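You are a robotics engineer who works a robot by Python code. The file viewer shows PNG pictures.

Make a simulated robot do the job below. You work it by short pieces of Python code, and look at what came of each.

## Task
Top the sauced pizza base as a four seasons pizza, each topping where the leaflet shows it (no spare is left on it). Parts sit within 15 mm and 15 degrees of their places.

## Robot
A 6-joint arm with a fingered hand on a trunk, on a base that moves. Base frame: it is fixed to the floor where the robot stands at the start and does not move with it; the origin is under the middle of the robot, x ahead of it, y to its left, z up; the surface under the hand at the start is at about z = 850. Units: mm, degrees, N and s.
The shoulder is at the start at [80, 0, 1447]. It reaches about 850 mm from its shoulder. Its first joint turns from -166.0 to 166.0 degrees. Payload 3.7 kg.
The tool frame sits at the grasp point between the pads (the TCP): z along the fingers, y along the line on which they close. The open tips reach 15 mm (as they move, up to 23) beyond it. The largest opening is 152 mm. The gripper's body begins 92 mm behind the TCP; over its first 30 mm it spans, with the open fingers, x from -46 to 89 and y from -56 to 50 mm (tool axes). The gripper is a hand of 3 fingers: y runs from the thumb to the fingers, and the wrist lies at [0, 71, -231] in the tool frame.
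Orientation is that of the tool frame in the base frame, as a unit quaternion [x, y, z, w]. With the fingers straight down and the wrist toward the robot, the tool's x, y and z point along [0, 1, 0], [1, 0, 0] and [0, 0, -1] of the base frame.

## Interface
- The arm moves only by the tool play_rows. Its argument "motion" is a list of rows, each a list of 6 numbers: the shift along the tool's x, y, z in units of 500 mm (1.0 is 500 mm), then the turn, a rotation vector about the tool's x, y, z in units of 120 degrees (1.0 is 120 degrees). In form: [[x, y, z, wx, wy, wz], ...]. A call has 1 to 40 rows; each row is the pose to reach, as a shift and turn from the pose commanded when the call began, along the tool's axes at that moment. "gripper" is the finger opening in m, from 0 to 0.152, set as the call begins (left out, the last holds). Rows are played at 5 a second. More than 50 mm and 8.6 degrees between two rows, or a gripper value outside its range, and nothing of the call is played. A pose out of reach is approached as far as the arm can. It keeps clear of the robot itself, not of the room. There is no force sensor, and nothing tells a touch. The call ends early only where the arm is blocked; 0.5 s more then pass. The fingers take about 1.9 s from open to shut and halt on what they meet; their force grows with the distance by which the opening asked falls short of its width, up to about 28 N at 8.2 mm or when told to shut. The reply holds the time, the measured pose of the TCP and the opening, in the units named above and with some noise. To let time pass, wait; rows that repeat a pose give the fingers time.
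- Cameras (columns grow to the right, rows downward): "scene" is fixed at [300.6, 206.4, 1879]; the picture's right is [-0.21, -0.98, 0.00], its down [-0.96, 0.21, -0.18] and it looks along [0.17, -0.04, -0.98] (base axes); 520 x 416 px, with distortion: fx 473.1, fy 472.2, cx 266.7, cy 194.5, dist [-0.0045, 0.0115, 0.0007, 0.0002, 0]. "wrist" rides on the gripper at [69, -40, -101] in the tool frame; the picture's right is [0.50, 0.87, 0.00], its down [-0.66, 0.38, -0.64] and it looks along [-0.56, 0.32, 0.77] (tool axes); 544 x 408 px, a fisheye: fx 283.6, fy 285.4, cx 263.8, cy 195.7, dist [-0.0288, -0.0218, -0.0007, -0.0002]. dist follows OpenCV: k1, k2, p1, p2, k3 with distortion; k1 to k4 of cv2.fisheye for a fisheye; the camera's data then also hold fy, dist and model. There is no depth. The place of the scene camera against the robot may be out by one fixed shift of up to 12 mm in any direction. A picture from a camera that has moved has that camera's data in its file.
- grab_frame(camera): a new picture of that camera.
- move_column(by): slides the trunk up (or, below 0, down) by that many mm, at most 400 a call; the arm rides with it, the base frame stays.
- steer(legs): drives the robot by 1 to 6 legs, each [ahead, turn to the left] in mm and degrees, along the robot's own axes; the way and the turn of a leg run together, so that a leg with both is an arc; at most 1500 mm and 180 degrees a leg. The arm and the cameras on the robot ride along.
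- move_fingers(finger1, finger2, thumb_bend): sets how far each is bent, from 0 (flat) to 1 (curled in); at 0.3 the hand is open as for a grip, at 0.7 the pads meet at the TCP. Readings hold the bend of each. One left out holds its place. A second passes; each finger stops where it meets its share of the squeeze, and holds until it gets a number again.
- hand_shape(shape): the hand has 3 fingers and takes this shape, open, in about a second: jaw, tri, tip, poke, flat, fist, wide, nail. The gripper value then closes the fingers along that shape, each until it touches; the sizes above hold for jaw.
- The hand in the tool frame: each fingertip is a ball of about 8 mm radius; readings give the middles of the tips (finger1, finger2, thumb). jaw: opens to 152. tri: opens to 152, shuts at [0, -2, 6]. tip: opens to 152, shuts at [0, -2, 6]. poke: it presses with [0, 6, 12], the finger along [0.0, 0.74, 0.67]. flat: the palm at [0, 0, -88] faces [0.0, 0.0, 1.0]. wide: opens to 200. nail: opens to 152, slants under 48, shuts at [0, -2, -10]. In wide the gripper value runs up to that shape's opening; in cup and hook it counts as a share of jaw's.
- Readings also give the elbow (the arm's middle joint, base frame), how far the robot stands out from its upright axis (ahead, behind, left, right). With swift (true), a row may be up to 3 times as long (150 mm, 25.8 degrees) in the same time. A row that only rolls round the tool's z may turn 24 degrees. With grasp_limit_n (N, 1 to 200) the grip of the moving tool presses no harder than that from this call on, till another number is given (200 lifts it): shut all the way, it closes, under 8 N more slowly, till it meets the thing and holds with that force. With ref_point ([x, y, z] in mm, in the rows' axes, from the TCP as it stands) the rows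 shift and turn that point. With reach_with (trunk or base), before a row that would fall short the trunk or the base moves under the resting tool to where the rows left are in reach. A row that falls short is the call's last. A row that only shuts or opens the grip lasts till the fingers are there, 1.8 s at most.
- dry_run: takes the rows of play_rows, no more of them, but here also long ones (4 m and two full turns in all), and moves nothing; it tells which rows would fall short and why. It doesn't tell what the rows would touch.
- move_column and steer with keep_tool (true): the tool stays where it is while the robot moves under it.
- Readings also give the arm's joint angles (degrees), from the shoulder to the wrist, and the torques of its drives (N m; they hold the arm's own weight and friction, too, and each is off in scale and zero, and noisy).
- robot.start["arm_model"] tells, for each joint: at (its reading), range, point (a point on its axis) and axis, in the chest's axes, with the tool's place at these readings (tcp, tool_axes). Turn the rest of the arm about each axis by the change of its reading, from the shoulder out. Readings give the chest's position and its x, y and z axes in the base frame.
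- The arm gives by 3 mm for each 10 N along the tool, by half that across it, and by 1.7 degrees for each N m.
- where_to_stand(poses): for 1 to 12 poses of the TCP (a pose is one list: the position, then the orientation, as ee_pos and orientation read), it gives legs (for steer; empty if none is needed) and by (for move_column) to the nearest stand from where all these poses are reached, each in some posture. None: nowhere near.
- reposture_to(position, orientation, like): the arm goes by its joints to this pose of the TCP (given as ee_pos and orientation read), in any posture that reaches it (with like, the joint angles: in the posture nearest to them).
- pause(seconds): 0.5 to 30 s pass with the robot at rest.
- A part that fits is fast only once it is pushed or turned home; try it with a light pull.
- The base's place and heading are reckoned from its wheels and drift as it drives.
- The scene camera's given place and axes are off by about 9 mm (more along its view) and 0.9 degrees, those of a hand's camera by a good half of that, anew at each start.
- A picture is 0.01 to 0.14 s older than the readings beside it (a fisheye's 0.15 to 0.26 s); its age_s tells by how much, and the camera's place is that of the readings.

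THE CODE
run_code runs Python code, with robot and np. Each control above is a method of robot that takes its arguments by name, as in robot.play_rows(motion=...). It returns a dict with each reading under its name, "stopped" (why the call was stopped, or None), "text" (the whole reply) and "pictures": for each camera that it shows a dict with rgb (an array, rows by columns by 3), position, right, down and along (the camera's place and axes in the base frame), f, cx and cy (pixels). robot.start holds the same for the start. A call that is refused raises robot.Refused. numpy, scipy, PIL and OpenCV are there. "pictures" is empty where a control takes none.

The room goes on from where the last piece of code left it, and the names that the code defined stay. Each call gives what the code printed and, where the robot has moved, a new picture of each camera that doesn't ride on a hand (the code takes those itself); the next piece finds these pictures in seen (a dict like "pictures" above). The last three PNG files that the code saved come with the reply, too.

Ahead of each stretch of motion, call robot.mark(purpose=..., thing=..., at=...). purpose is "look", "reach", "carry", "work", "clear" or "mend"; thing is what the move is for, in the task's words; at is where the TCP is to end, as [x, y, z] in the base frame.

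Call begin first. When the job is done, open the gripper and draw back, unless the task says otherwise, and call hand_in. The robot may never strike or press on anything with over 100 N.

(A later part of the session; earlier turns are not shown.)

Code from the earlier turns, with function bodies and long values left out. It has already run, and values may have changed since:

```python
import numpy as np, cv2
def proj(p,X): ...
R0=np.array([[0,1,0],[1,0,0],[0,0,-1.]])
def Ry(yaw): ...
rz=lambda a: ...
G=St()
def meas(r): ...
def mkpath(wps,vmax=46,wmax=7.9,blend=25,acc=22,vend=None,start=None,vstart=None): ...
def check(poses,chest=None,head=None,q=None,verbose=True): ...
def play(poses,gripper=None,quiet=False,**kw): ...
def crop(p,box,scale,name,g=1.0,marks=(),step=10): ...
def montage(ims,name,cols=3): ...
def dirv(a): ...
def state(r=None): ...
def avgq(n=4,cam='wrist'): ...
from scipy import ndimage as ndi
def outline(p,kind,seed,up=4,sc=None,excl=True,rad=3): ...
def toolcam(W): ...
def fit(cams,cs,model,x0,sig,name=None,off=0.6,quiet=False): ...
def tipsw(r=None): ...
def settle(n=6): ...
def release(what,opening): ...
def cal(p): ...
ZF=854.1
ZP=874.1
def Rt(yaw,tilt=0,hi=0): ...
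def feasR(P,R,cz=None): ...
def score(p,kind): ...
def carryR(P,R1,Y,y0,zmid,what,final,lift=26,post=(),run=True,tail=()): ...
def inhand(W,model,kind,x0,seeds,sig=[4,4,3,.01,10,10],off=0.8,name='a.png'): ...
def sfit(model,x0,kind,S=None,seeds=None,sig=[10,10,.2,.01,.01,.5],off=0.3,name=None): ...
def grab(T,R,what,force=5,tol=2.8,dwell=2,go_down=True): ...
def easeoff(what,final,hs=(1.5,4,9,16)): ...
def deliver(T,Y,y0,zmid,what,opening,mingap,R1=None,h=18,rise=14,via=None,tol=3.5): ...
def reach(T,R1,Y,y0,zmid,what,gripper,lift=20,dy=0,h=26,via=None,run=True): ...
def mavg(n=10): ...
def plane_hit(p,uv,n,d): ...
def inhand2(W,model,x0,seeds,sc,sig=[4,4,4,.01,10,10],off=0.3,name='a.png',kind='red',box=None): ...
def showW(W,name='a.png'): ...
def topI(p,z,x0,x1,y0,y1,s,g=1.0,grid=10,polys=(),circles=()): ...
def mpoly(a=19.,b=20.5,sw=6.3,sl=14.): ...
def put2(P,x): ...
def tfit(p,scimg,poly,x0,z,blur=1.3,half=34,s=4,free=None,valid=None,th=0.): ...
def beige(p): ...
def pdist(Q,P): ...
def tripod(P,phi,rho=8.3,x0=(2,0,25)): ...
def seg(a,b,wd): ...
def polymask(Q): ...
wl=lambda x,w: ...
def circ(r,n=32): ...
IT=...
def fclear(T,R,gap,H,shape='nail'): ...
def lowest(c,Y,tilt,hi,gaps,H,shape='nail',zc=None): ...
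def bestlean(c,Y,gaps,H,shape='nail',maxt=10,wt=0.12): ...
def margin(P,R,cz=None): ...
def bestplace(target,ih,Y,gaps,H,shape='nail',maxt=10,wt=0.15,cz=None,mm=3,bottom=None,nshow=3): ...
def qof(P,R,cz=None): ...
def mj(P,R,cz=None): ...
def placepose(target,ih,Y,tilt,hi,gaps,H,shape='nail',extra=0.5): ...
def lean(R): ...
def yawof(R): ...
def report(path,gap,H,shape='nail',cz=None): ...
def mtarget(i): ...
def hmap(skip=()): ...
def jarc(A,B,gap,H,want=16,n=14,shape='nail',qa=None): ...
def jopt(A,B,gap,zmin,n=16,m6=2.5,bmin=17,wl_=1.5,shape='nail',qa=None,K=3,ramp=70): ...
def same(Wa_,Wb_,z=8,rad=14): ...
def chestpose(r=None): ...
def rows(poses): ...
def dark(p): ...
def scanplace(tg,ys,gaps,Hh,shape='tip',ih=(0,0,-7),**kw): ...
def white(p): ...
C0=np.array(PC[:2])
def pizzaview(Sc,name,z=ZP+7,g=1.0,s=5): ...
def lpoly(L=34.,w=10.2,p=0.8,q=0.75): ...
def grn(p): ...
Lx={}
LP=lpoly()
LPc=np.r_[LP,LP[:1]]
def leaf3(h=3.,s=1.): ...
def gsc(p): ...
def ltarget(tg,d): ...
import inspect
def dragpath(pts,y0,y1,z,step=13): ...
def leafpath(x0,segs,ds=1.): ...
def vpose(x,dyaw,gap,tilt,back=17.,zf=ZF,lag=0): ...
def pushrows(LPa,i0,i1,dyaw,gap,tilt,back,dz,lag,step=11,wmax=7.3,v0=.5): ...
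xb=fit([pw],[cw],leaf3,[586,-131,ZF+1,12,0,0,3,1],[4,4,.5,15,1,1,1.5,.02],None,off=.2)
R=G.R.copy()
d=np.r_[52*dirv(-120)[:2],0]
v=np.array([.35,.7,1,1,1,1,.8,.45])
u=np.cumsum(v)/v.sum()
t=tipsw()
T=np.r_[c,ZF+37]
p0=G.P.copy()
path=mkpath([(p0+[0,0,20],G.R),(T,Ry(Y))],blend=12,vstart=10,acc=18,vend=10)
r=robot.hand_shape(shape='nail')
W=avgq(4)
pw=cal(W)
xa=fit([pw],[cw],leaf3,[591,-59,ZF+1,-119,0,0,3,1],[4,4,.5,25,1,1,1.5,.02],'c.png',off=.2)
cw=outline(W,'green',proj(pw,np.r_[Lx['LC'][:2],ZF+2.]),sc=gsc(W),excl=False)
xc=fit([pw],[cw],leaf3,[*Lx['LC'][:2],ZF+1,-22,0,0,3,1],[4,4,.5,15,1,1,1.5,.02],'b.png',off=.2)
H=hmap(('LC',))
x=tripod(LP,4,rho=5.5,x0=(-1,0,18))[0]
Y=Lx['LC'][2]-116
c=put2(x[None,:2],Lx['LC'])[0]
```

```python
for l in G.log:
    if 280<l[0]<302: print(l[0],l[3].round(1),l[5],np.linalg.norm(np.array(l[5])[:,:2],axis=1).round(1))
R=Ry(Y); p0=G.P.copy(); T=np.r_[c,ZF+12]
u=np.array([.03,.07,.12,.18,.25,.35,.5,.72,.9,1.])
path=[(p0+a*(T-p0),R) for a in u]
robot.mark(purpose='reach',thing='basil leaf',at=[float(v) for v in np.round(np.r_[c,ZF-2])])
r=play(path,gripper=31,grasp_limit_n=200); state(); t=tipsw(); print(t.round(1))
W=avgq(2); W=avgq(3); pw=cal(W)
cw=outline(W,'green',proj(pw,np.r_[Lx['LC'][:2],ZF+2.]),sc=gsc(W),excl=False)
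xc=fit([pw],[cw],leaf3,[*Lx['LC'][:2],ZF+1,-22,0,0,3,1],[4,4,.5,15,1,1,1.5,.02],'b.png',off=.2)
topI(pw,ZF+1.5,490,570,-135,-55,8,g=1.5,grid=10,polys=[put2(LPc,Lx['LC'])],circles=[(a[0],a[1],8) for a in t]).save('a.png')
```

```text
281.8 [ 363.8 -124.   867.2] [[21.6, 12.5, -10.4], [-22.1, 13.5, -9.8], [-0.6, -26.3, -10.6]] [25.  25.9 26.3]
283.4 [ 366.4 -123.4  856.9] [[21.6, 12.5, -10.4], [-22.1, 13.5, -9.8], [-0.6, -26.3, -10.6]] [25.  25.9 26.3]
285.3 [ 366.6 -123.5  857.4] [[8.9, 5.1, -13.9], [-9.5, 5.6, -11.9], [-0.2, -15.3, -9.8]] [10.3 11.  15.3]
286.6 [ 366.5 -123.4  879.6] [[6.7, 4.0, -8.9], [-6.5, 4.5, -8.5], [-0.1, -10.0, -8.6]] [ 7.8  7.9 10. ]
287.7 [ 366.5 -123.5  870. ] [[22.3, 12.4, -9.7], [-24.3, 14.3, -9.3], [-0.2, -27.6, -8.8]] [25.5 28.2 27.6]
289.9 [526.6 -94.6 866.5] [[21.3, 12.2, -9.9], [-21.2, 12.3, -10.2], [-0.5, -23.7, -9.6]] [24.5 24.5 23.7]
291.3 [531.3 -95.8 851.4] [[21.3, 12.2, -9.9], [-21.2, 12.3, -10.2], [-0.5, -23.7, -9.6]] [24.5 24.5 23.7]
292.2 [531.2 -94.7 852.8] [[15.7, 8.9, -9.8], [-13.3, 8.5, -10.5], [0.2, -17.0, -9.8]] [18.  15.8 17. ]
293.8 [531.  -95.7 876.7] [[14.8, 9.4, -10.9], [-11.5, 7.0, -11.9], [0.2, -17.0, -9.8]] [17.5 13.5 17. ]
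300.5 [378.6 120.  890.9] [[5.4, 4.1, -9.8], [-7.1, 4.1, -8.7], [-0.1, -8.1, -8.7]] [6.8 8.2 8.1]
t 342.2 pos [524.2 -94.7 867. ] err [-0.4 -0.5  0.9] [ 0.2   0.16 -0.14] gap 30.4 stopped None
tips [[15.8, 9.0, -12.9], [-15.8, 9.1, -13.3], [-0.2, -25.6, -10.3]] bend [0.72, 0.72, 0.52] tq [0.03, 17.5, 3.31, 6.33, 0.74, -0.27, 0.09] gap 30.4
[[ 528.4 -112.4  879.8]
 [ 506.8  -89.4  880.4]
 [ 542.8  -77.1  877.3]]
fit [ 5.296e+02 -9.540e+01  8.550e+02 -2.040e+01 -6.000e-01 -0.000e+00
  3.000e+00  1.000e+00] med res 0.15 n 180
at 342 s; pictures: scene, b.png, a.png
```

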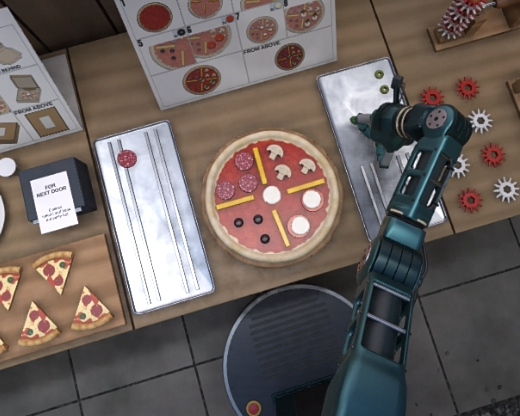

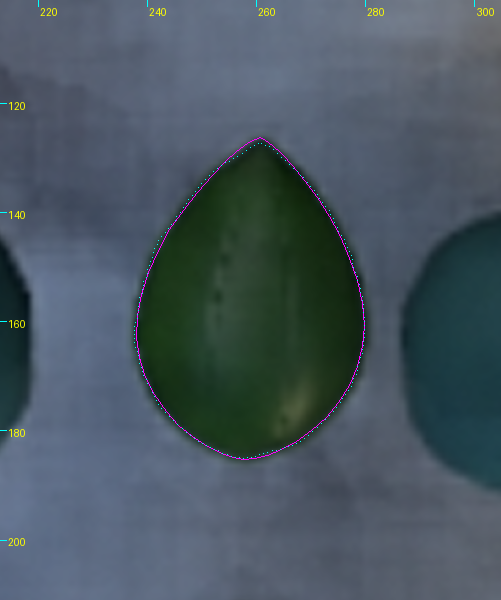

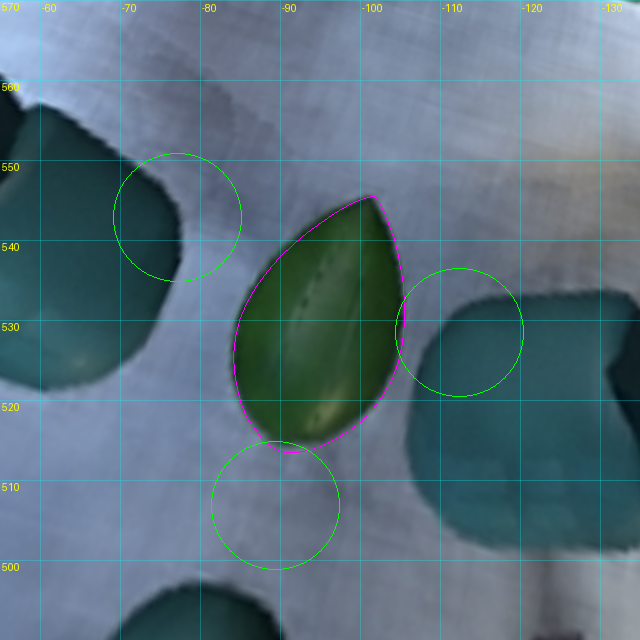

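```python
Lx['LC']=xc[[0,1,3]]; c=put2(x[None,:2],Lx['LC'])[0]; print(c)
r=play([(np.r_[c,ZF+4],R)]); state(); t=tipsw(); print(t.round(1)); print('rho',pdist(t[:,:2],put2(LP,Lx['LC']))[0].round(1))
```

```text
[524.67998382 -93.86973891]
t 342.8 pos [523.8 -93.4 857.4] err [-0.9  0.5 -0.7] [ 0.2   0.16 -0.14] gap 29.9 stopped None
tips [[20.4, 12.2, -10.0], [-19.5, 12.5, -9.8], [-0.1, -24.2, -10.4]] bend [0.68, 0.68, 0.53] tq [-0.15, 17.34, 3.12, 6.38, 0.76, -0.21, -0.09] gap 29.9
[[ 528.8 -116.7  867.3]
 [ 501.4  -87.7  867.3]
 [ 541.5  -76.9  867.8]]
rho [11.6 12.4 12.2]
at 343 s; pictures: scene
```

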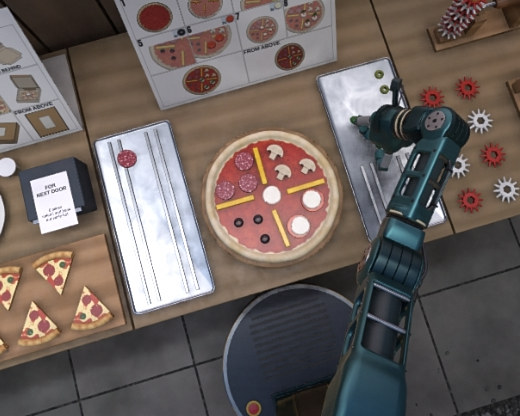

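```python
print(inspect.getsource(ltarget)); print(C0)
Yp=-168; phi=Y-Lx['LC'][2]; dplace=Yp-phi; print('phi',phi,'dir',dplace)
ih=np.r_[(rz(-Y)@np.r_[Lx['LC'][:2]-c,0])[:2],0]; print('ih',ih)
H=hmap(('LC',)); Tp,Rp=placepose(np.r_[ltarget(np.array(C0[:2]),dplace)[:2]],ih,Yp,0,0,(17,30),H,extra=3.3)
Tg=np.r_[c,ZF-5.1]; L1=Tg+[0,0,14]
mid=np.r_[Tg[:2]+0.25*(Tp[:2]-Tg[:2]),900.]
carry=mkpath([(mid,Ry(Y-8)),(np.r_[Tp[:2]+[2,-12],900.],Rp),(Tp+[0,0,5],Rp)],blend=14,vstart=16,acc=18,vend=10,start=(L1,R))+[(Tp+[0,0,1],Rp),(Tp,Rp)]
print(check(carry)); report(carry,18,H)
```

```text
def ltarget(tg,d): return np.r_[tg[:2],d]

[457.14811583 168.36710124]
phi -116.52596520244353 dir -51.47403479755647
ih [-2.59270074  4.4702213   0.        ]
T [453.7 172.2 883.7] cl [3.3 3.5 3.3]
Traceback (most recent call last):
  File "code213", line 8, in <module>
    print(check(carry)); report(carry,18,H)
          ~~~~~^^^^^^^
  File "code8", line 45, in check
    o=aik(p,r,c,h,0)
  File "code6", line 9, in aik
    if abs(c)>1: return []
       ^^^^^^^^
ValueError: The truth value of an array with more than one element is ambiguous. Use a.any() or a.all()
at 343 s; pictures: none, as the robot has not moved
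```

```python
Lift=L1.copy(); L1=np.hypot(35,341.3)
print(check(carry)); report(carry,18,H)
```

```text
n 11 q end [  7.   9.   0. 114.   9. -84. 169.] min [  7.   9.   0.  61.   9. -94. 107.] max [ 41.  39.   0. 115.  39. -84. 169.]
True
[521. -81. 870.] yaw -138 lean  0 J6  25 b48 clear 18
[514. -53. 886.] yaw -142 lean  0 J6  23 b60 clear 31
[503. -14. 900.] yaw -147 lean  0 J6  21 b73 clear 42
[492.  28. 900.] yaw -152 lean  0 J6  23 b83 clear 16
[480.  71. 900.] yaw -157 lean  0 J6  24 b91 clear 21
[469. 113. 900.] yaw -162 lean  0 J6  26 b97 clear 21
[460. 145. 900.] yaw -166 lean  0 J6  27 b101 clear 20
[455. 165. 895.] yaw -168 lean  0 J6  29 b101 clear 15
[454. 172. 889.] yaw -168 lean  0 J6  30 b101 clear 8
[454. 172. 885.] yaw -168 lean  0 J6  31 b100 clear 4
[454. 172. 884.] yaw -168 lean  0 J6  31 b100 clear 3
at 343 s; pictures: none, as the robot has not moved
```

```python
def radii(r): return np.linalg.norm(np.array(r['fingertips'])[:,:2],axis=1)
def leafgrab(Tg,R,low=2):
    robot.mark(purpose='reach',thing='basil leaf',at=[float(v) for v in np.round(Tg)])
    r=play([(Tg+[0,0,3],R),(Tg,R)]); state()
    if meas(r)[0][2]>ZF-0.8: print('not on the floor'); return None
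    r0=play([(Tg,R)],gripper=0,grasp_limit_n=5); a=radii(r0); print('radii',a.round(1)); state()
    if not 15<a.mean()<19.5: print('bad grip'); return None
    return a
def leaflift(Tg,R,final,a,low=2,hs=(2.5,5,9,14)):
    robot.mark(purpose='carry',thing='basil leaf',at=[float(v) for v in np.round(final)])
    r1=play([(Tg+[0,0,h],R) for h in hs],grasp_limit_n=low); b=radii(r1); print('radii',b.round(1),list(r1['pictures']))
    return b.mean()>a.mean()-1.6 and (a-b).max()<3.2
a=leafgrab(Tg,R); ok=False
if a is not None and leaflift(Tg,R,Tp,a):
    r=play(carry); b=radii(r); print('radii',b.round(1)); Wl=robot.grab_frame(camera='wrist')['pictures']['wrist']
    if b.mean()>13 and meas(r)[0][2]-Tp[2]<3.5:
        ok=release('basil leaf',30)
    showW(Wl,'b.png')
W=avgq(3); showW(W,'a.png')
```

```text
t 343.5 pos [526.9 -94.4 851.9] err [ 2.2 -0.5  2.9] [ 0.15  0.06 -0.14] gap 30.1 stopped None
tips [[20.4, 12.2, -10.0], [-19.5, 12.5, -9.8], [-0.4, -21.9, -10.3]] bend [0.68, 0.68, 0.53] tq [-0.41, 16.26, 3.04, 5.14, 0.46, -0.16, -0.05] gap 30.1
t 344.2 pos [526.8 -93.9 852.2] err [ 2.1 -0.   3.2] [ 0.21 -0.09 -0.14] gap 19.5 stopped None
radii [16.9 17.7 16.7]
tips [[14.5, 8.6, -10.6], [-15.3, 8.9, -9.7], [-0.4, -16.7, -9.8]] bend [0.71, 0.71, 0.58] tq [-0.11, 15.29, 3.04, 5.01, 0.48, -0.35, 0.04] gap 19.5
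t 345.5 pos [525.5 -93.2 863.7] err [0.8 0.7 0.7] [ 0.15  0.06 -0.14] gap 10.3 stopped None
radii [ 5.2 15.8 14.5] []
at 346 s; pictures: scene, a.png
```

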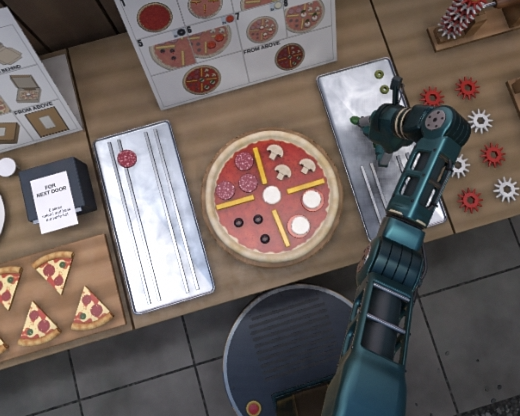

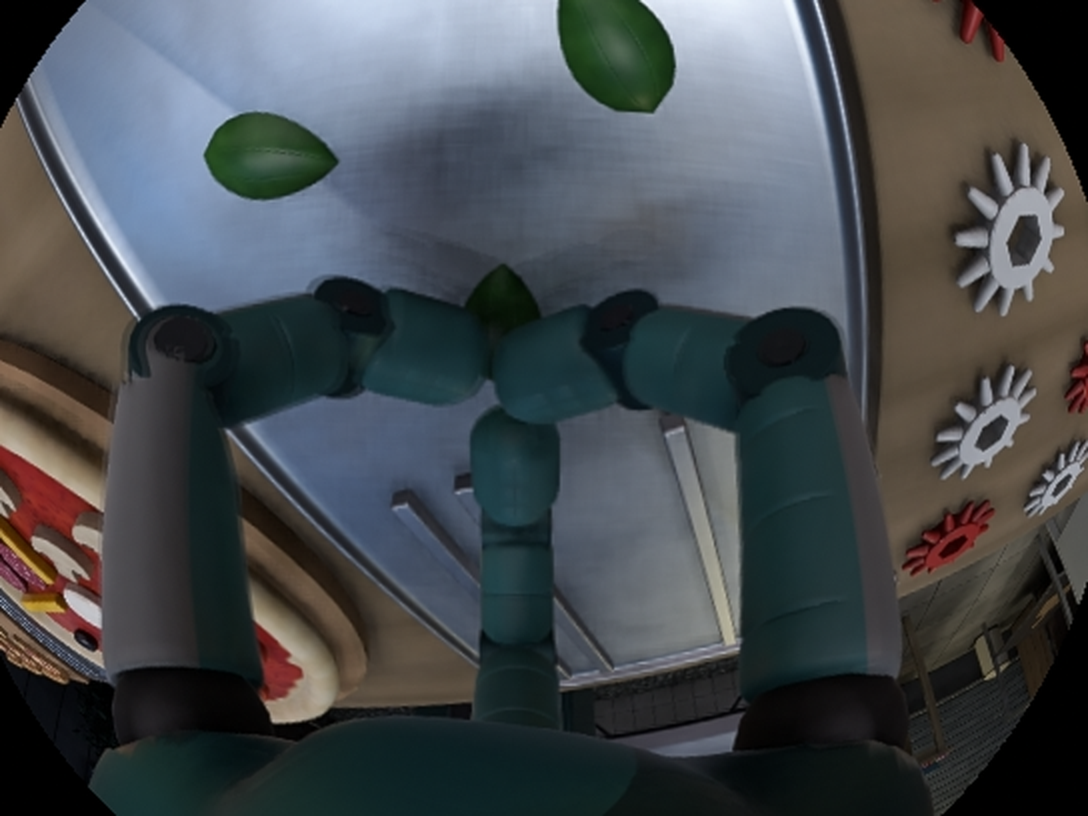

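```python
for yy in (-125,-120,-116,-112,-108):
    print(yy,[feasR(np.array([527.5,-96.5,z_]),Ry(yy),cz)+mj(np.array([527.5,-96.5,z_]),Ry(yy),cz) for z_,cz in ((849,None),(866,None),(849,1310))])
S=avgq(3,'scene'); W=avgq(3); pw=cal(W); showW(W,'a.png')
topI(pw,ZF+1.5,490,570,-135,-55,8,g=2,grid=10,polys=[put2(LPc,Lx['LC'])]).save('b.png')
```

```text
-125 [' 27(J6)J6  27 b24', ' 23(J6)J6  23 b30', ' 22(J6)J6  22 b32']
-120 [' 26(J6)J6  26 b19', ' 22(J6)J6  22 b26', ' 21(J6)J6  21 b27']
-116 [' 24(J4)J6  26 b12', ' 21(J6)J6  21 b21', ' 20(J6)J6  20 b23']
-112 ['  far     far   ', ' 21(J6)J6  21 b16', ' 19(J6)J6  19 b19']
-108 ['  far     far   ', '  far     far   ', ' 20(J6)J6  20 b12']
at 346 s; pictures: a.png, b.png
```

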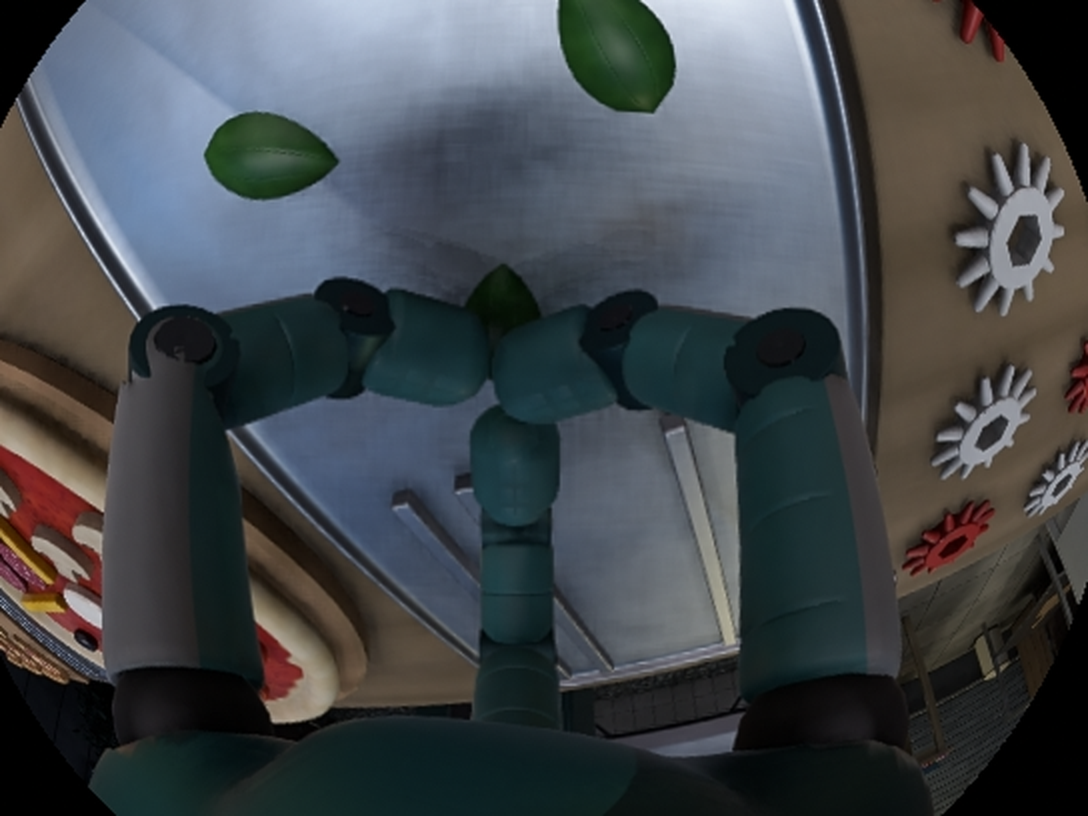

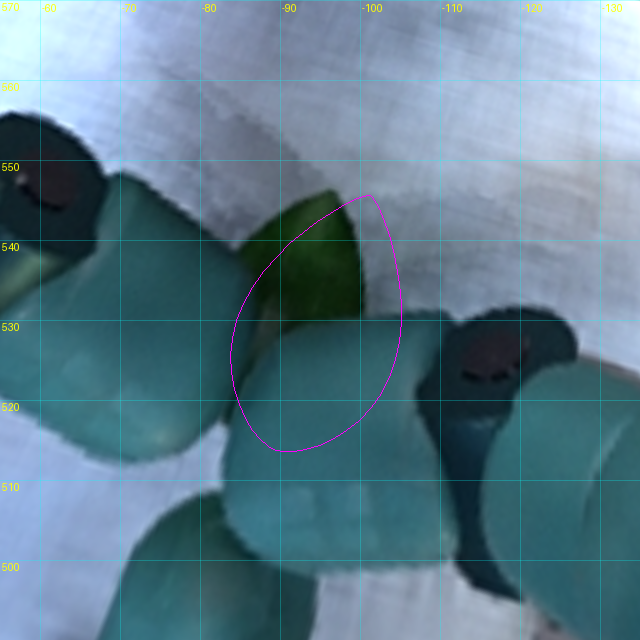

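```python
Y=-117; R=Ry(Y); T=np.array([528.3,-91.8,ZF+12])
path=mkpath([(T,R)],vstart=30,vend=30); print(check(path))
robot.mark(purpose='mend',thing='basil leaf',at=[528,-92,852])
r=play(path,gripper=31,grasp_limit_n=200); state()
W=avgq(2); W=avgq(3); pw=cal(W)
cw=outline(W,'green',proj(pw,np.array([530,-90.5,ZF+2.])),sc=gsc(W),excl=False)
xc=fit([pw],[cw],leaf3,[530,-90.5,ZF+1,-20,0,0,3,1],[4,4,.5,15,1,1,1.5,.02],'b.png',off=.2); showW(W,'a.png')
```

```text
n 4 q end [ 41.  50.   0.  38.  40. -94.  82.] min [ 41.  44.   0.  38.  40. -94.  82.] max [ 42.  50.   0.  51.  40. -89.  98.]
True
t 347.1 pos [528.2 -90.9 865.8] err [-0.1  0.9 -0.3] [ 0.08 -0.14 -0.18] gap 30.5 stopped None
tips [[20.4, 11.6, -10.3], [-19.7, 12.0, -9.8], [-0.1, -23.9, -9.7]] bend [0.67, 0.68, 0.54] tq [-0.2, 18.08, 2.54, 5.91, 0.68, -0.57, 0.03] gap 30.5
fit [ 5.277e+02 -9.020e+01  8.551e+02 -2.040e+01 -5.000e-01 -1.000e-01
  3.000e+00  1.000e+00] med res 0.18 n 182
at 347 s; pictures: scene, b.png, a.png
```

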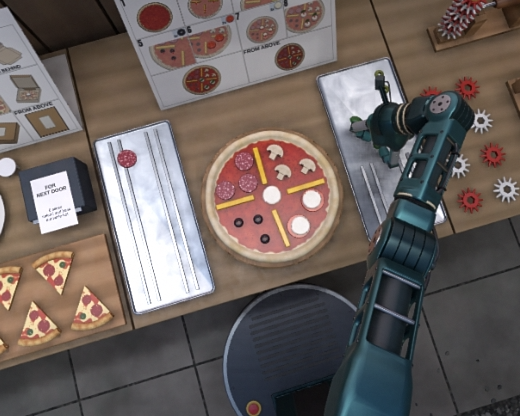

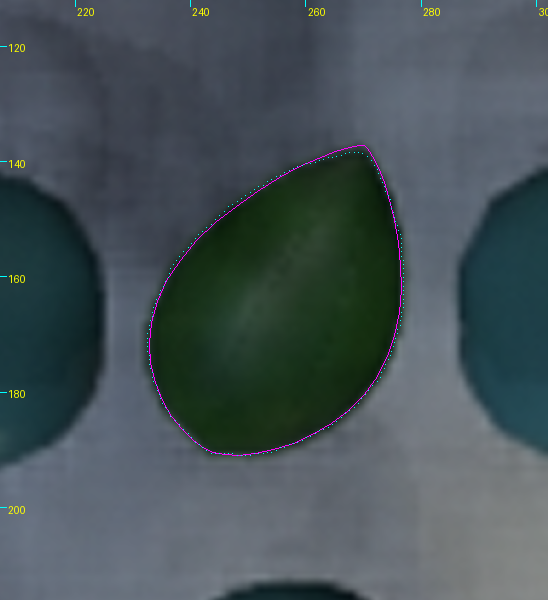

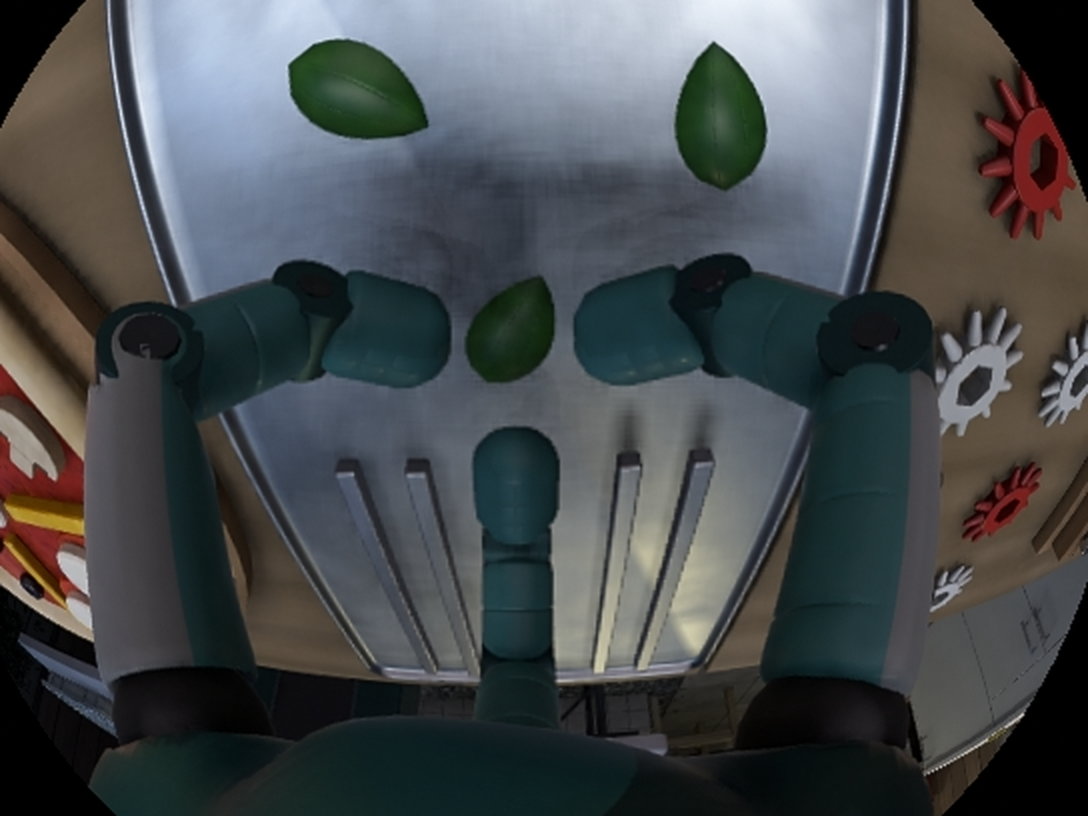

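```python
Lx['LC']=xc[[0,1,3]]; IT['LC']=(LP,Lx['LC'],ZF+5)
def leafplan(k,Y,target,dirp,gapo=30,zc=900.,dY=0):
    phi=Y-Lx[k][2]; x=tripod(LP,phi,rho=5.2,x0=(-1,0,18))[0]; c=put2(x[None,:2],Lx[k])[0]; R=Ry(Y); Tg=np.r_[c,ZF-5.1]
    H=hmap((k,)); print('phi %.1f'%phi,'tripod',x.round(1),'c',c.round(1),'cl',fclear(np.r_[c,ZF-1.7],R,31,H)[0].round(1),mj(Tg,R),feasR(Tg,R))
    Yp=dirp+phi+dY; ih=np.r_[(rz(-Y)@np.r_[Lx[k][:2]-c,0])[:2],0]
    Tp,Rp=placepose(np.array(target[:2],float),ih,Yp,0,0,(17,gapo),H,extra=3.3); print('place yaw %.1f'%Yp,feasR(Tp,Rp))
    return Tg,R,Tp,Rp,H
for yy in (-117,-114,-111): leafplan('LC',yy,C0,-55)
Y=-114; Tg,R,Tp,Rp,H=leafplan('LC',Y,C0,-55)
Lift=Tg+[0,0,19]; mid=np.r_[Tg[:2]+0.25*(Tp[:2]-Tg[:2]),897.]
carry=mkpath([(mid,Ry(Y-9)),(np.r_[Tp[:2]+[2,-12],897.],Rp),(Tp+[0,0,4],Rp)],blend=14,vstart=22,acc=22,vend=12,start=(Lift,R))+[(Tp,Rp)]
print(check(carry)); report(carry,18,H)
```

```text
phi -96.6 tripod [-2.9 -1.5 17. ] c [524.4 -90.7] cl [0. 0. 0.] J6  23 b21  23(J6)
T [454.2 169.9 883.7] cl [3.3 3.3 3.3]
place yaw -151.6  20(J7)
phi -93.6 tripod [-2.3 -1.6 17. ] c [524.9 -90.9] cl [0. 0. 0.] J6  23 b16  23(J6)
T [454.5 169.4 883.7] cl [3.3 3.3 3.3]
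place yaw -148.6  23(J7)
phi -90.6 tripod [-1.8 -1.7 17.1] c [525.4 -91.2] cl [0. 0. 0.]    far      far  
T [454.7 168.8 883.7] cl [3.3 3.3 3.3]
place yaw -145.6  25(J6)
phi -93.6 tripod [-2.3 -1.6 17. ] c [524.9 -90.9] cl [0. 0. 0.] J6  23 b16  23(J6)
T [454.5 169.4 883.7] cl [3.3 3.3 3.3]
place yaw -148.6  23(J7)
n 9 q end [ 11.  11.   0. 111.  23. -89. 149.] min [  11.   11.    0.   52.   23. -103.   88.] max [ 40.  44.   0. 112.  41. -89. 150.]
True
[520. -72. 876.] yaw -117 lean  0 J6  15 b39 clear 24
[510. -34. 893.] yaw -122 lean  0 J6  12 b58 clear 38
[498.   8. 897.] yaw -128 lean  0 J6  13 b71 clear 26
[486.  51. 897.] yaw -134 lean  0 J6  15 b81 clear 14
[474.  94. 897.] yaw -140 lean  0 J6  18 b90 clear 17
[463. 134. 897.] yaw -145 lean  0 J6  22 b96 clear 18
[456. 160. 894.] yaw -148 lean  0 J6  24 b99 clear 14
[454. 169. 888.] yaw -149 lean  0 J6  26 b98 clear 7
[454. 169. 884.] yaw -149 lean  0 J6  26 b98 clear 3
at 347 s; pictures: none, as the robot has not moved
```

```python
def leafcarry(Tg,R,Y,Tp,Rp,zc=897.):
    d=Tp[:2]-Tg[:2]; u=d/np.linalg.norm(d); Yp=Y+((yawof(Rp)-Y+180)%360-180)
    return mkpath([(np.r_[Tg[:2]+0.25*d,zc],Ry(Y+.25*(Yp-Y))),(np.r_[Tp[:2]-12*u,zc],Rp),(Tp+[0,0,4],Rp)],blend=14,vstart=22,acc=22,vend=12,start=(Tg+[0,0,19],R))+[(Tp,Rp)]
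def leafdo(Tg,R,Tp,carry,opening=30):
    robot.mark(purpose='reach',thing='basil leaf',at=[float(v) for v in np.round(Tg)])
    r=play([(Tg+[0,0,8],R),(Tg+[0,0,3],R),(Tg,R)]); state()
    if meas(r)[0][2]>ZF-0.8: print('not on the floor'); return False
    r=play([(Tg,R)],gripper=0,grasp_limit_n=5); a=radii(r); g0=r['finger_gap']; print('radii',a.round(1)); state()
    if not 15<a.mean()<19.5: print('bad grip'); return False
    robot.mark(purpose='carry',thing='basil leaf',at=[float(v) for v in np.round(Tp)])
    r=play([(Tg+[0,0,h],R) for h in (1.5,3,5,11,19)]); b=radii(r); print('radii',b.round(1))
    if r['finger_gap']<g0-3 or (a-b).max()>3.5: print('slipping'); return False
    r=play(carry); b=radii(r); print('radii',b.round(1))
    if b.mean()<13 or meas(r)[0][2]-Tp[2]>3.5: print('lost or high'); return False
    return release('basil leaf',opening)
Y=-115.5; Tg,R,Tp,Rp,H=leafplan('LC',Y,C0,-55); carry=leafcarry(Tg,R,Y,Tp,Rp); assert check(carry)
ok=leafdo(Tg,R,Tp,carry); print(ok)
W=avgq(3); showW(W,'a.png')
```

```text
phi -95.1 tripod [-2.6 -1.6 17. ] c [524.7 -90.8] cl [0. 0. 0.] J6  23 b19  23(J6)
T [454.3 169.6 883.7] cl [3.3 3.3 3.3]
place yaw -150.1  21(J7)
n 9 q end [ 11.  11.   0. 111.  22. -88. 151.] min [  11.   11.    0.   53.   22. -103.   89.] max [ 40.  44.   0. 112.  41. -88. 151.]
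t 348.1 pos [524.4 -90.6 851.5] err [-0.3  0.2  2.5] [ 0.11 -0.03 -0.04] gap 30.8 stopped None
tips [[20.4, 11.6, -10.3], [-19.7, 12.0, -9.8], [0.3, -22.7, -10.0]] bend [0.68, 0.68, 0.54] tq [0.23, 16.86, 2.9, 4.94, 0.36, -0.32, 0.02] gap 30.8
t 348.8 pos [525.2 -90.6 851.9] err [0.5 0.2 2.9] [ 0.09 -0.14 -0.15] gap 19.2 stopped None
radii [17.6 18.3 16.7]
tips [[15.4, 8.6, -9.8], [-16.2, 8.6, -10.4], [0.0, -16.7, -10.6]] bend [0.71, 0.71, 0.58] tq [-0.32, 16.3, 2.8, 4.62, 0.45, -0.51, 0.0] gap 19.2
t 350.3 pos [525.9 -90.8 867.1] err [ 1.2  0.  -0.9] [ 0.11 -0.03 -0.15] gap 3.4 stopped None
radii [ 4.5 13.7 10.4]
slipping
False
at 350 s; pictures: scene, a.png
```

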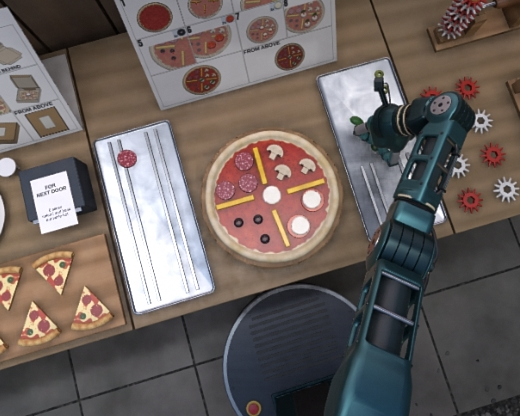

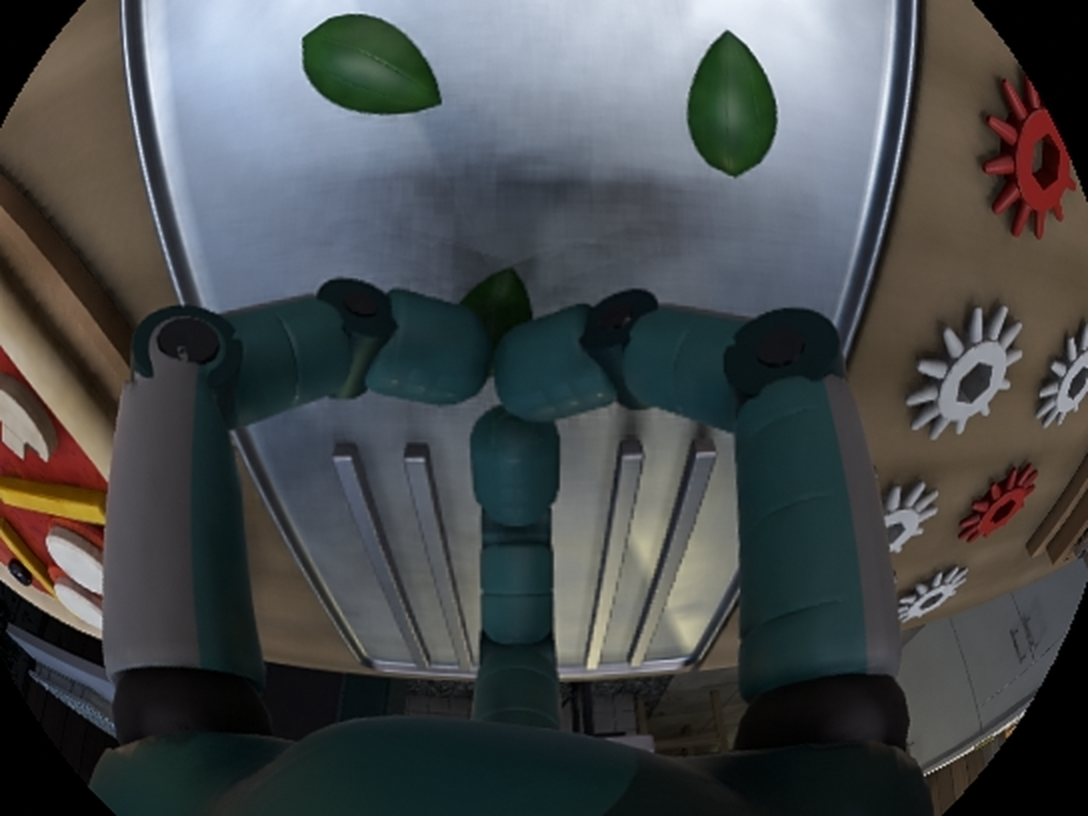

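```python
robot.mark(purpose='mend',thing='basil leaf',at=[525,-89,852])
r=play([(np.r_[G.P[:2]+[0,1.5],ZF+10],R)],gripper=30,grasp_limit_n=200)
W=avgq(3); W=avgq(3); pw=cal(W)
cw=outline(W,'green',proj(pw,np.array([528,-88,ZF+2.])),sc=gsc(W),excl=False)
xc=fit([pw],[cw],leaf3,[528,-88,ZF+1,-15,0,0,3,1],[4,4,.5,15,1,1,1.5,.02],'b.png',off=.2)
crop(W,(150,100,370,290),5,'a.png',2.0)
```

```text
t 351.0 pos [525.4 -88.3 864.5] err [0.7 1.  0.4] [ 0.    0.   -0.04] gap 26.1 stopped None
fit [ 5.279e+02 -8.290e+01  8.549e+02 -1.200e+01 -2.000e-01  0.000e+00
  3.000e+00  1.000e+00] med res 0.44 n 182
at 351 s; pictures: scene, b.png, a.png
```

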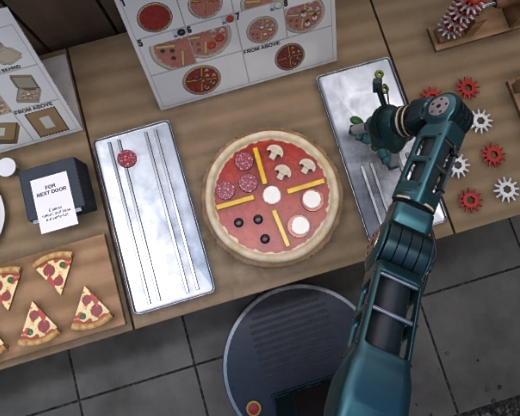

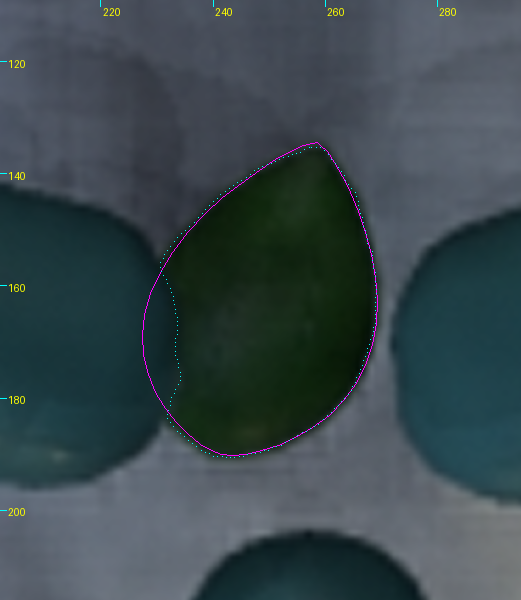

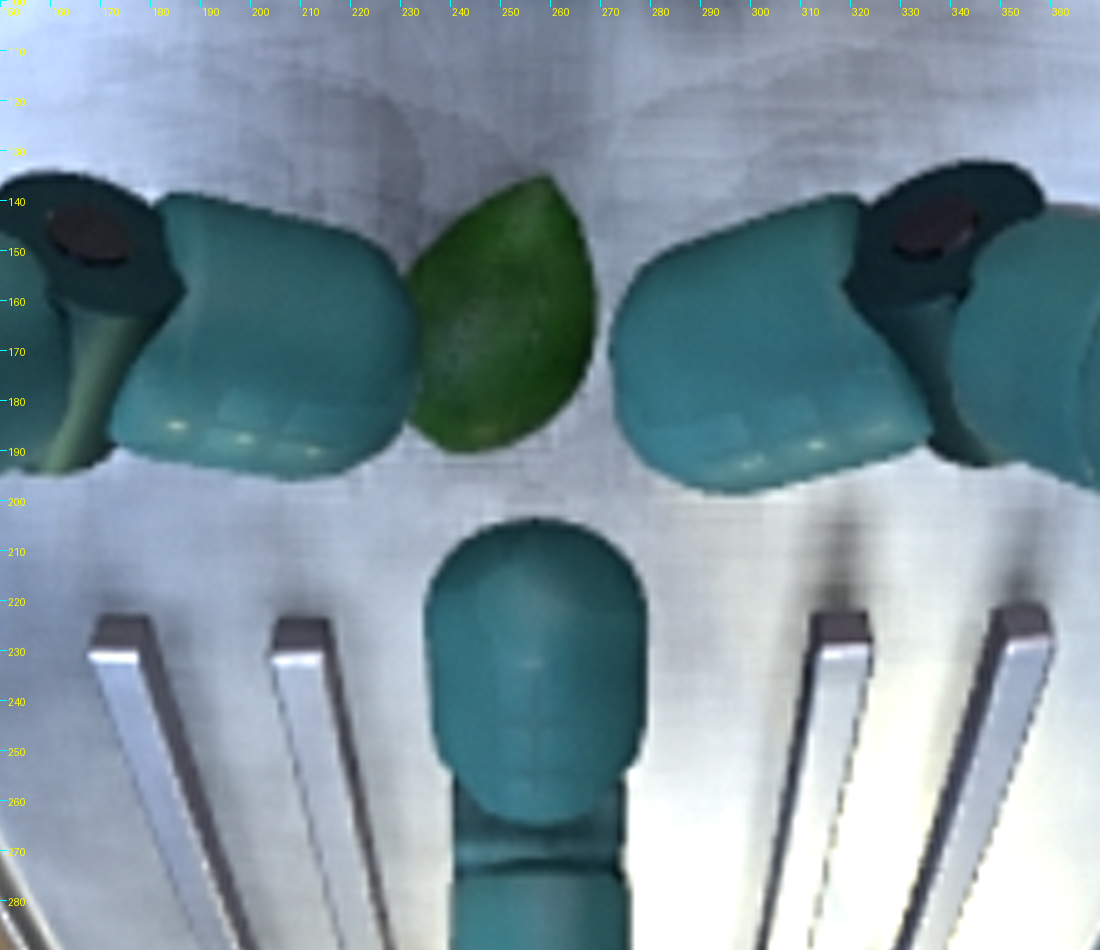

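```python
W=settle(3); state(); pw=cal(W)
cw=outline(W,'green',proj(pw,np.array([528,-83,ZF+2.])),sc=gsc(W),excl=True)
if len(cw)<60: cw=outline(W,'green',proj(pw,np.array([528,-83,ZF+2.])),sc=gsc(W),excl=False)
xc=fit([pw],[cw],leaf3,[528,-83,ZF+1,-12,0,0,3,1],[4,4,.5,15,1,1,1.5,.02],'b.png',off=.2); showW(W,'a.png')
Lx['LC']=xc[[0,1,3]]; IT['LC']=(LP,Lx['LC'],ZF+5)
print('widest',LP[LP[:,1].argmax()],LP[LP[:,1].argmin()])
def pinchpose(x,Y,third,tilt=4,zf=ZF,xw=-2.5,Rc=18.9):
    """two fingers on the flanks at the widest part; the third (at yaw+third) stays behind the base, raised by the tilt"""
    R=Rt(Y,tilt,Y+third); mid=-0.5*Rc*dirv(third)+[0,0,10.0]
    c=np.r_[x[:2]+xw*dirv(x[2])[:2],zf+7.7]
    return c-R@R0.T@mid,R
H=hmap(('LC',))
for Y in (Lx['LC'][2]-120,Lx['LC'][2]-116):
    T,R=pinchpose(Lx['LC'],Y,-60); print(Y,T.round(1),fclear(T,R,30,H)[0].round(1),mj(T-[0,0,2.5],R),feasR(T-[0,0,2.5],R))
    Tp,Rp=pinchpose(np.r_[C0[:2],-52],-52+Y-Lx['LC'][2],-60,zf=ZP+8+3); print(Tp.round(1),yawof(Rp),fclear(Tp,Rp,30,H)[0].round(1),feasR(Tp,Rp))
```

```text
tips [[19.9, 12.1, -10.2], [-20.5, 10.8, -9.7], [0.0, -22.6, -10.3]] bend [0.68, 0.68, 0.54] tq [-0.27, 18.3, 2.82, 5.52, 0.75, -0.45, 0.05] gap 28.5
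fit [ 5.276e+02 -8.290e+01  8.550e+02 -1.380e+01 -7.000e-01 -1.000e-01
  3.000e+00  1.000e+00] med res 0.19 n 151
widest [-3.45875222 10.18301642] [ -3.45875222 -10.18301642]
-133.8192291414352 [515.4 -79.9 852.5] [-0.7  1.7 -0.7] J6  26 b36  26(J6)
[449.4 178.3 883.5] -172.0 [ 2.3 11.6  2.3]  -2(J7)
-129.8192291414352 [515.2 -80.6 852.5] [-0.7  1.7 -0.7] J6  24 b34  24(J6)
[448.8 177.9 883.5] -168.0 [ 2.3 10.3  2.3]   2(J7)
at 351 s; pictures: scene, b.png, a.png
```

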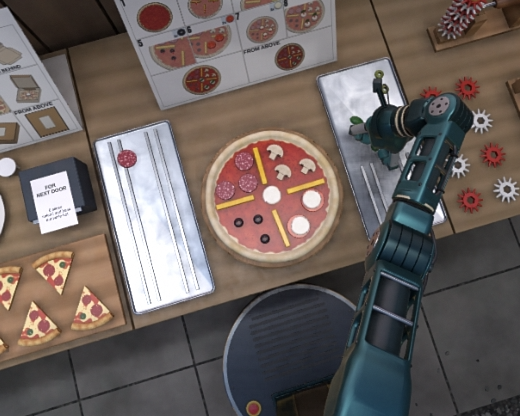

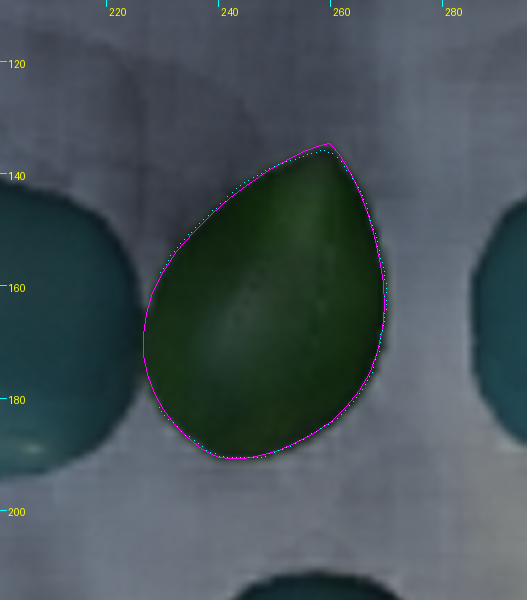

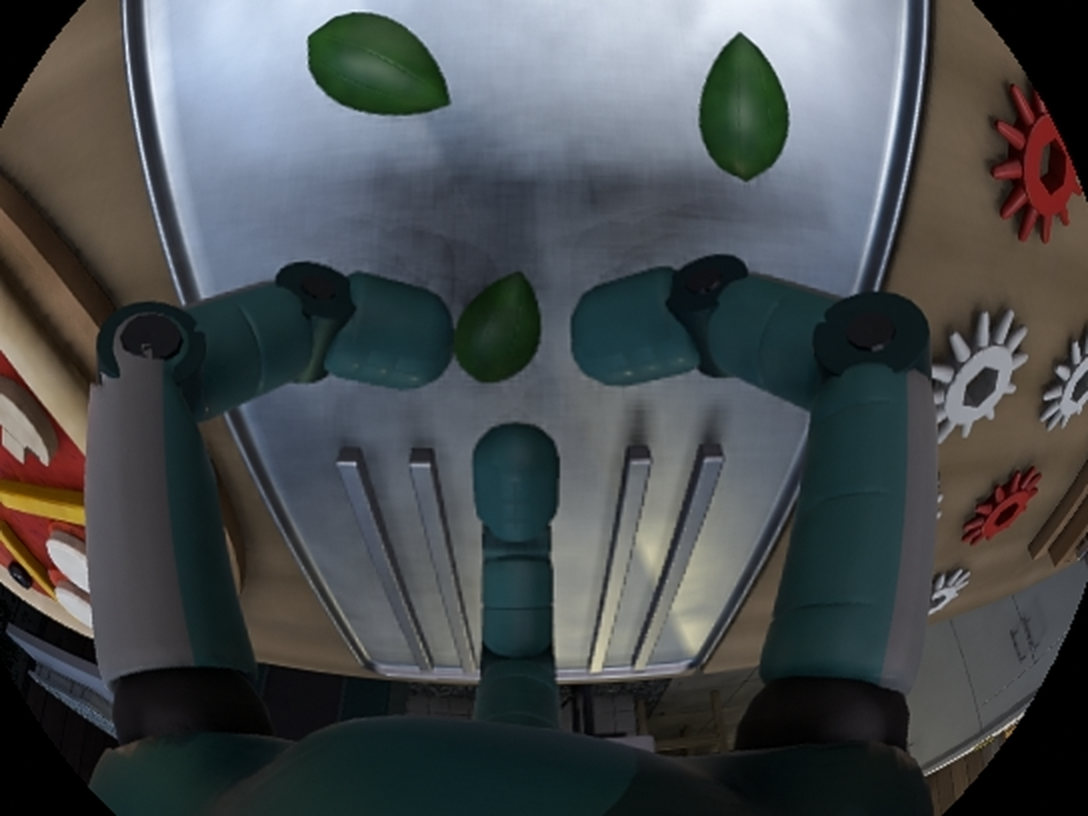

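```python
Y=Lx['LC'][2]-117; T,R=pinchpose(Lx['LC'],Y,-60,tilt=5,xw=-3.2); Tg=T-[0,0,2.6]
def inhand(W,x0,name=None):
    c_=toolcam(W); cw=outline(W,'green',proj(c_,np.array([x0[0],x0[1],4.])),sc=gsc(W),excl=True)
    if len(cw)<40: cw=outline(W,'green',proj(c_,np.array([x0[0],x0[1],4.])),sc=gsc(W),excl=False)
    return fit([c_],[cw],leaf3,[x0[0],x0[1],3.5,x0[2],0,0,3,1],[4,4,5,15,3,3,.3,.003],name,off=.2)
path=mkpath([(T+[0,0,8],R)],vstart=25,vend=25)+[(T+[0,0,3],R),(T,R),(Tg,R)]; assert check(path)
robot.mark(purpose='reach',thing='basil leaf',at=[float(v) for v in np.round(T)])
r=play(path); state(); t=tipsw(); print(t.round(1),'rho',pdist(t[:,:2],put2(LP,Lx['LC']))[0].round(1))
if meas(r)[0][2]<T[2]+1.0:
    r=play([(Tg,R)],gripper=18.5,grasp_limit_n=5); state(); print(radii(r).round(1))
    W0=avgq(1)
    robot.mark(purpose='carry',thing='basil leaf',at=[449,178,884])
    r=play([(Tg+[0,0,h],R) for h in (1.2,2.4,3.6,5.5,9,13)]); state(); print(radii(r).round(1))
    W1=avgq(1)
    montage([crop(w,(190,110,330,250),5,None,2.2) for w in (W0,W1)],'a.png',2)
```

```text
n 7 q end [ 40.  45.   0.  46.  38. -91.  98.] min [ 40.  44.   0.  42.  38. -96.  85.] max [ 41.  48.   0.  49.  39. -91.  99.]
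t 353.3 pos [514.4 -78.9 853.5] err [-0.   1.3  3.4] [-0.23 -0.04 -0.07] gap 29.0 stopped None
tips [[20.7, 10.7, -10.2], [-20.5, 10.8, -9.7], [0.0, -22.6, -10.3]] bend [0.68, 0.68, 0.54] tq [-0.09, 15.66, 3.35, 5.17, 0.38, -0.48, 0.08] gap 29.0
[[ 523.9 -100.7  862.7]
 [ 492.7  -73.8  865.1]
 [ 530.   -61.9  862.7]] rho [ 8.2 19.1 10.8]
t 354.0 pos [514.2 -79.6 852.2] err [-0.2  0.6  2.1] [-0.18  0.07  0.04] gap 22.2 stopped None
tips [[15.1, 9.5, -11.4], [-13.7, 8.2, -10.6], [0.1, -17.9, -11.9]] bend [0.72, 0.72, 0.56] tq [-0.46, 15.95, 2.69, 5.14, 0.52, -0.37, 0.02] gap 22.2
[17.8 16.  17.9]
t 355.6 pos [514.8 -80.1 863.1] err [0.4 0.1 0. ] [-0.18  0.07  0.04] gap 18.0 stopped None
tips [[13.8, 8.1, -10.8], [-13.7, 8.4, -9.9], [-0.5, -16.0, -11.5]] bend [0.72, 0.72, 0.57] tq [-0.27, 17.08, 3.07, 5.37, 0.68, -0.47, 0.01] gap 18.0
[16.  16.1 16. ]
at 356 s; pictures: scene, a.png
```

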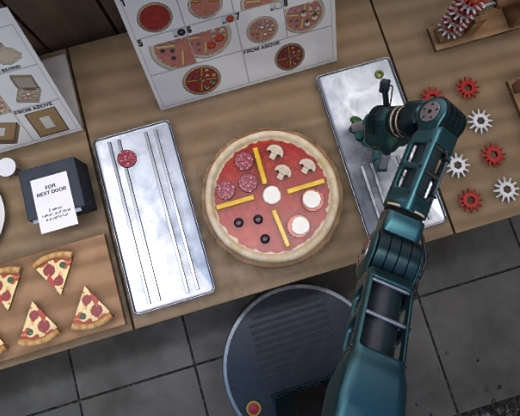

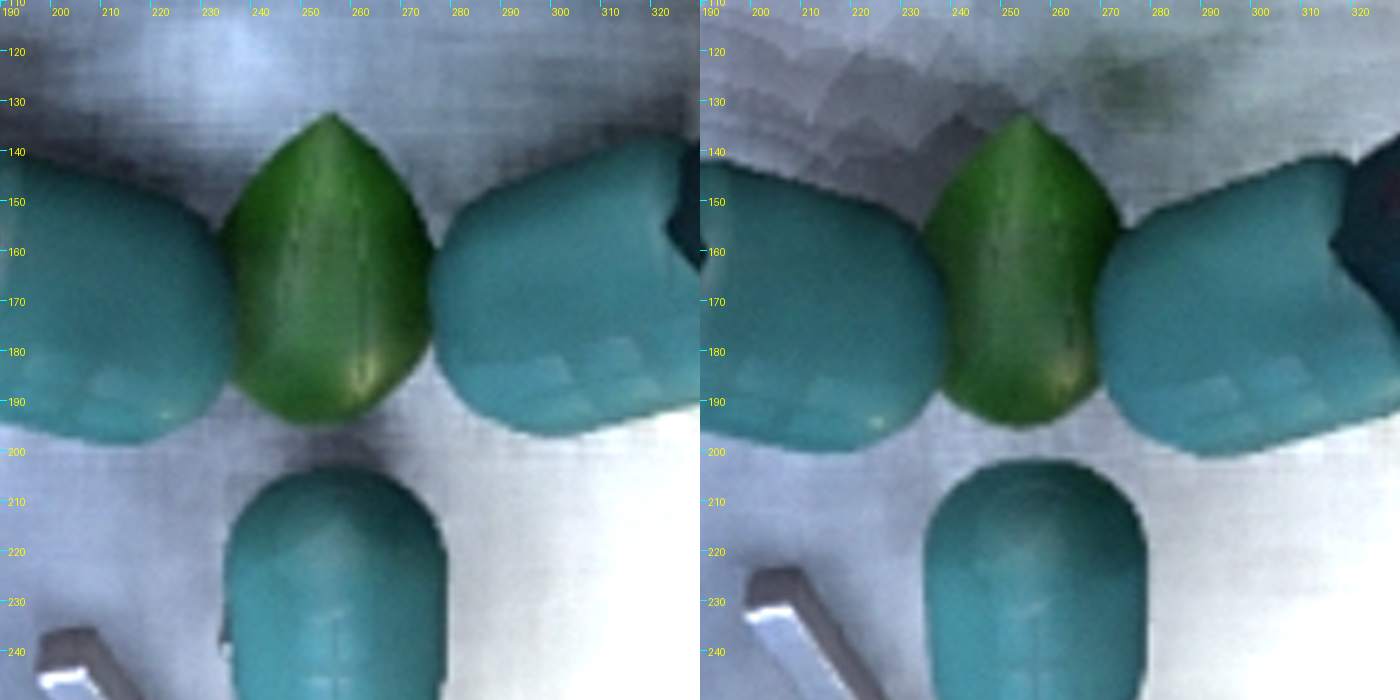

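```python
def gcent(W):
    s=gsc(W)[115:205,225:290]>0; s=ndi.binary_opening(s,iterations=1); yy,xx=np.nonzero(s)
    return np.array([xx.mean()+225,yy.mean()+115,np.percentile(yy,1)+115,len(yy)]) if len(yy) else np.zeros(4)
W2=avgq(1); g1,g2=gcent(W1),gcent(W2); print(g1.round(1),g2.round(1))
phi=-118.5; Yp=-167.5; Tp,Rp=pinchpose(np.r_[C0[:2],Yp-phi],Yp,-60,tilt=5,xw=-3.2,zf=ZP+8+3); print(Tp.round(1),feasR(Tp,Rp))
d=Tp[:2]-G.P[:2]; u=d/np.linalg.norm(d)
carry=mkpath([(np.r_[G.P[:2]+0.25*d,897.],Rt(Y-9,5,Y-69)),(np.r_[Tp[:2]-12*u,897.],Rp),(Tp+[0,0,4],Rp)],blend=14,vstart=14,acc=16,vend=10)+[(Tp,Rp)]
if check(carry) and abs(g1[2]-g2[2])<2.5:
    robot.mark(purpose='carry',thing='basil leaf',at=[float(v) for v in np.round(Tp)])
    r=play(carry); state(); W3=avgq(1); g3=gcent(W3); print(g3.round(1))
    if abs(g3[2]-g1[2])<6 and meas(r)[0][2]-Tp[2]<3.5: release('basil leaf',30)
    W4=avgq(1)
    montage([crop(w,(170,90,350,270),3.5,None,1.6) for w in (W2,W3,W4)],'a.png',3)
```

```text
[ 254.1  164.8  135.  1802. ] [ 254.1  164.8  135.  1803. ]
[448.1 178.4 883.7]   2(J7)
n 10 q end [  8.  11.   0. 112.  13. -87. 170.] min [  8.  11.   0.  57.  13. -99. 104.] max [ 40.  41.   0. 113.  38. -87. 170.]
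t 358.0 pos [449.7 179.3 886. ] err [1.6 0.9 2.3] [-0.23  0.02 -0.22] gap 18.2 stopped None
tips [[15.0, 8.6, -10.2], [-14.9, 9.0, -10.0], [-0.6, -17.4, -9.6]] bend [0.71, 0.71, 0.57] tq [0.28, 10.87, 2.76, 5.85, 0.41, 0.13, -0.05] gap 18.2
[0. 0. 0. 0.]
at 358 s; pictures: scene, a.png
```

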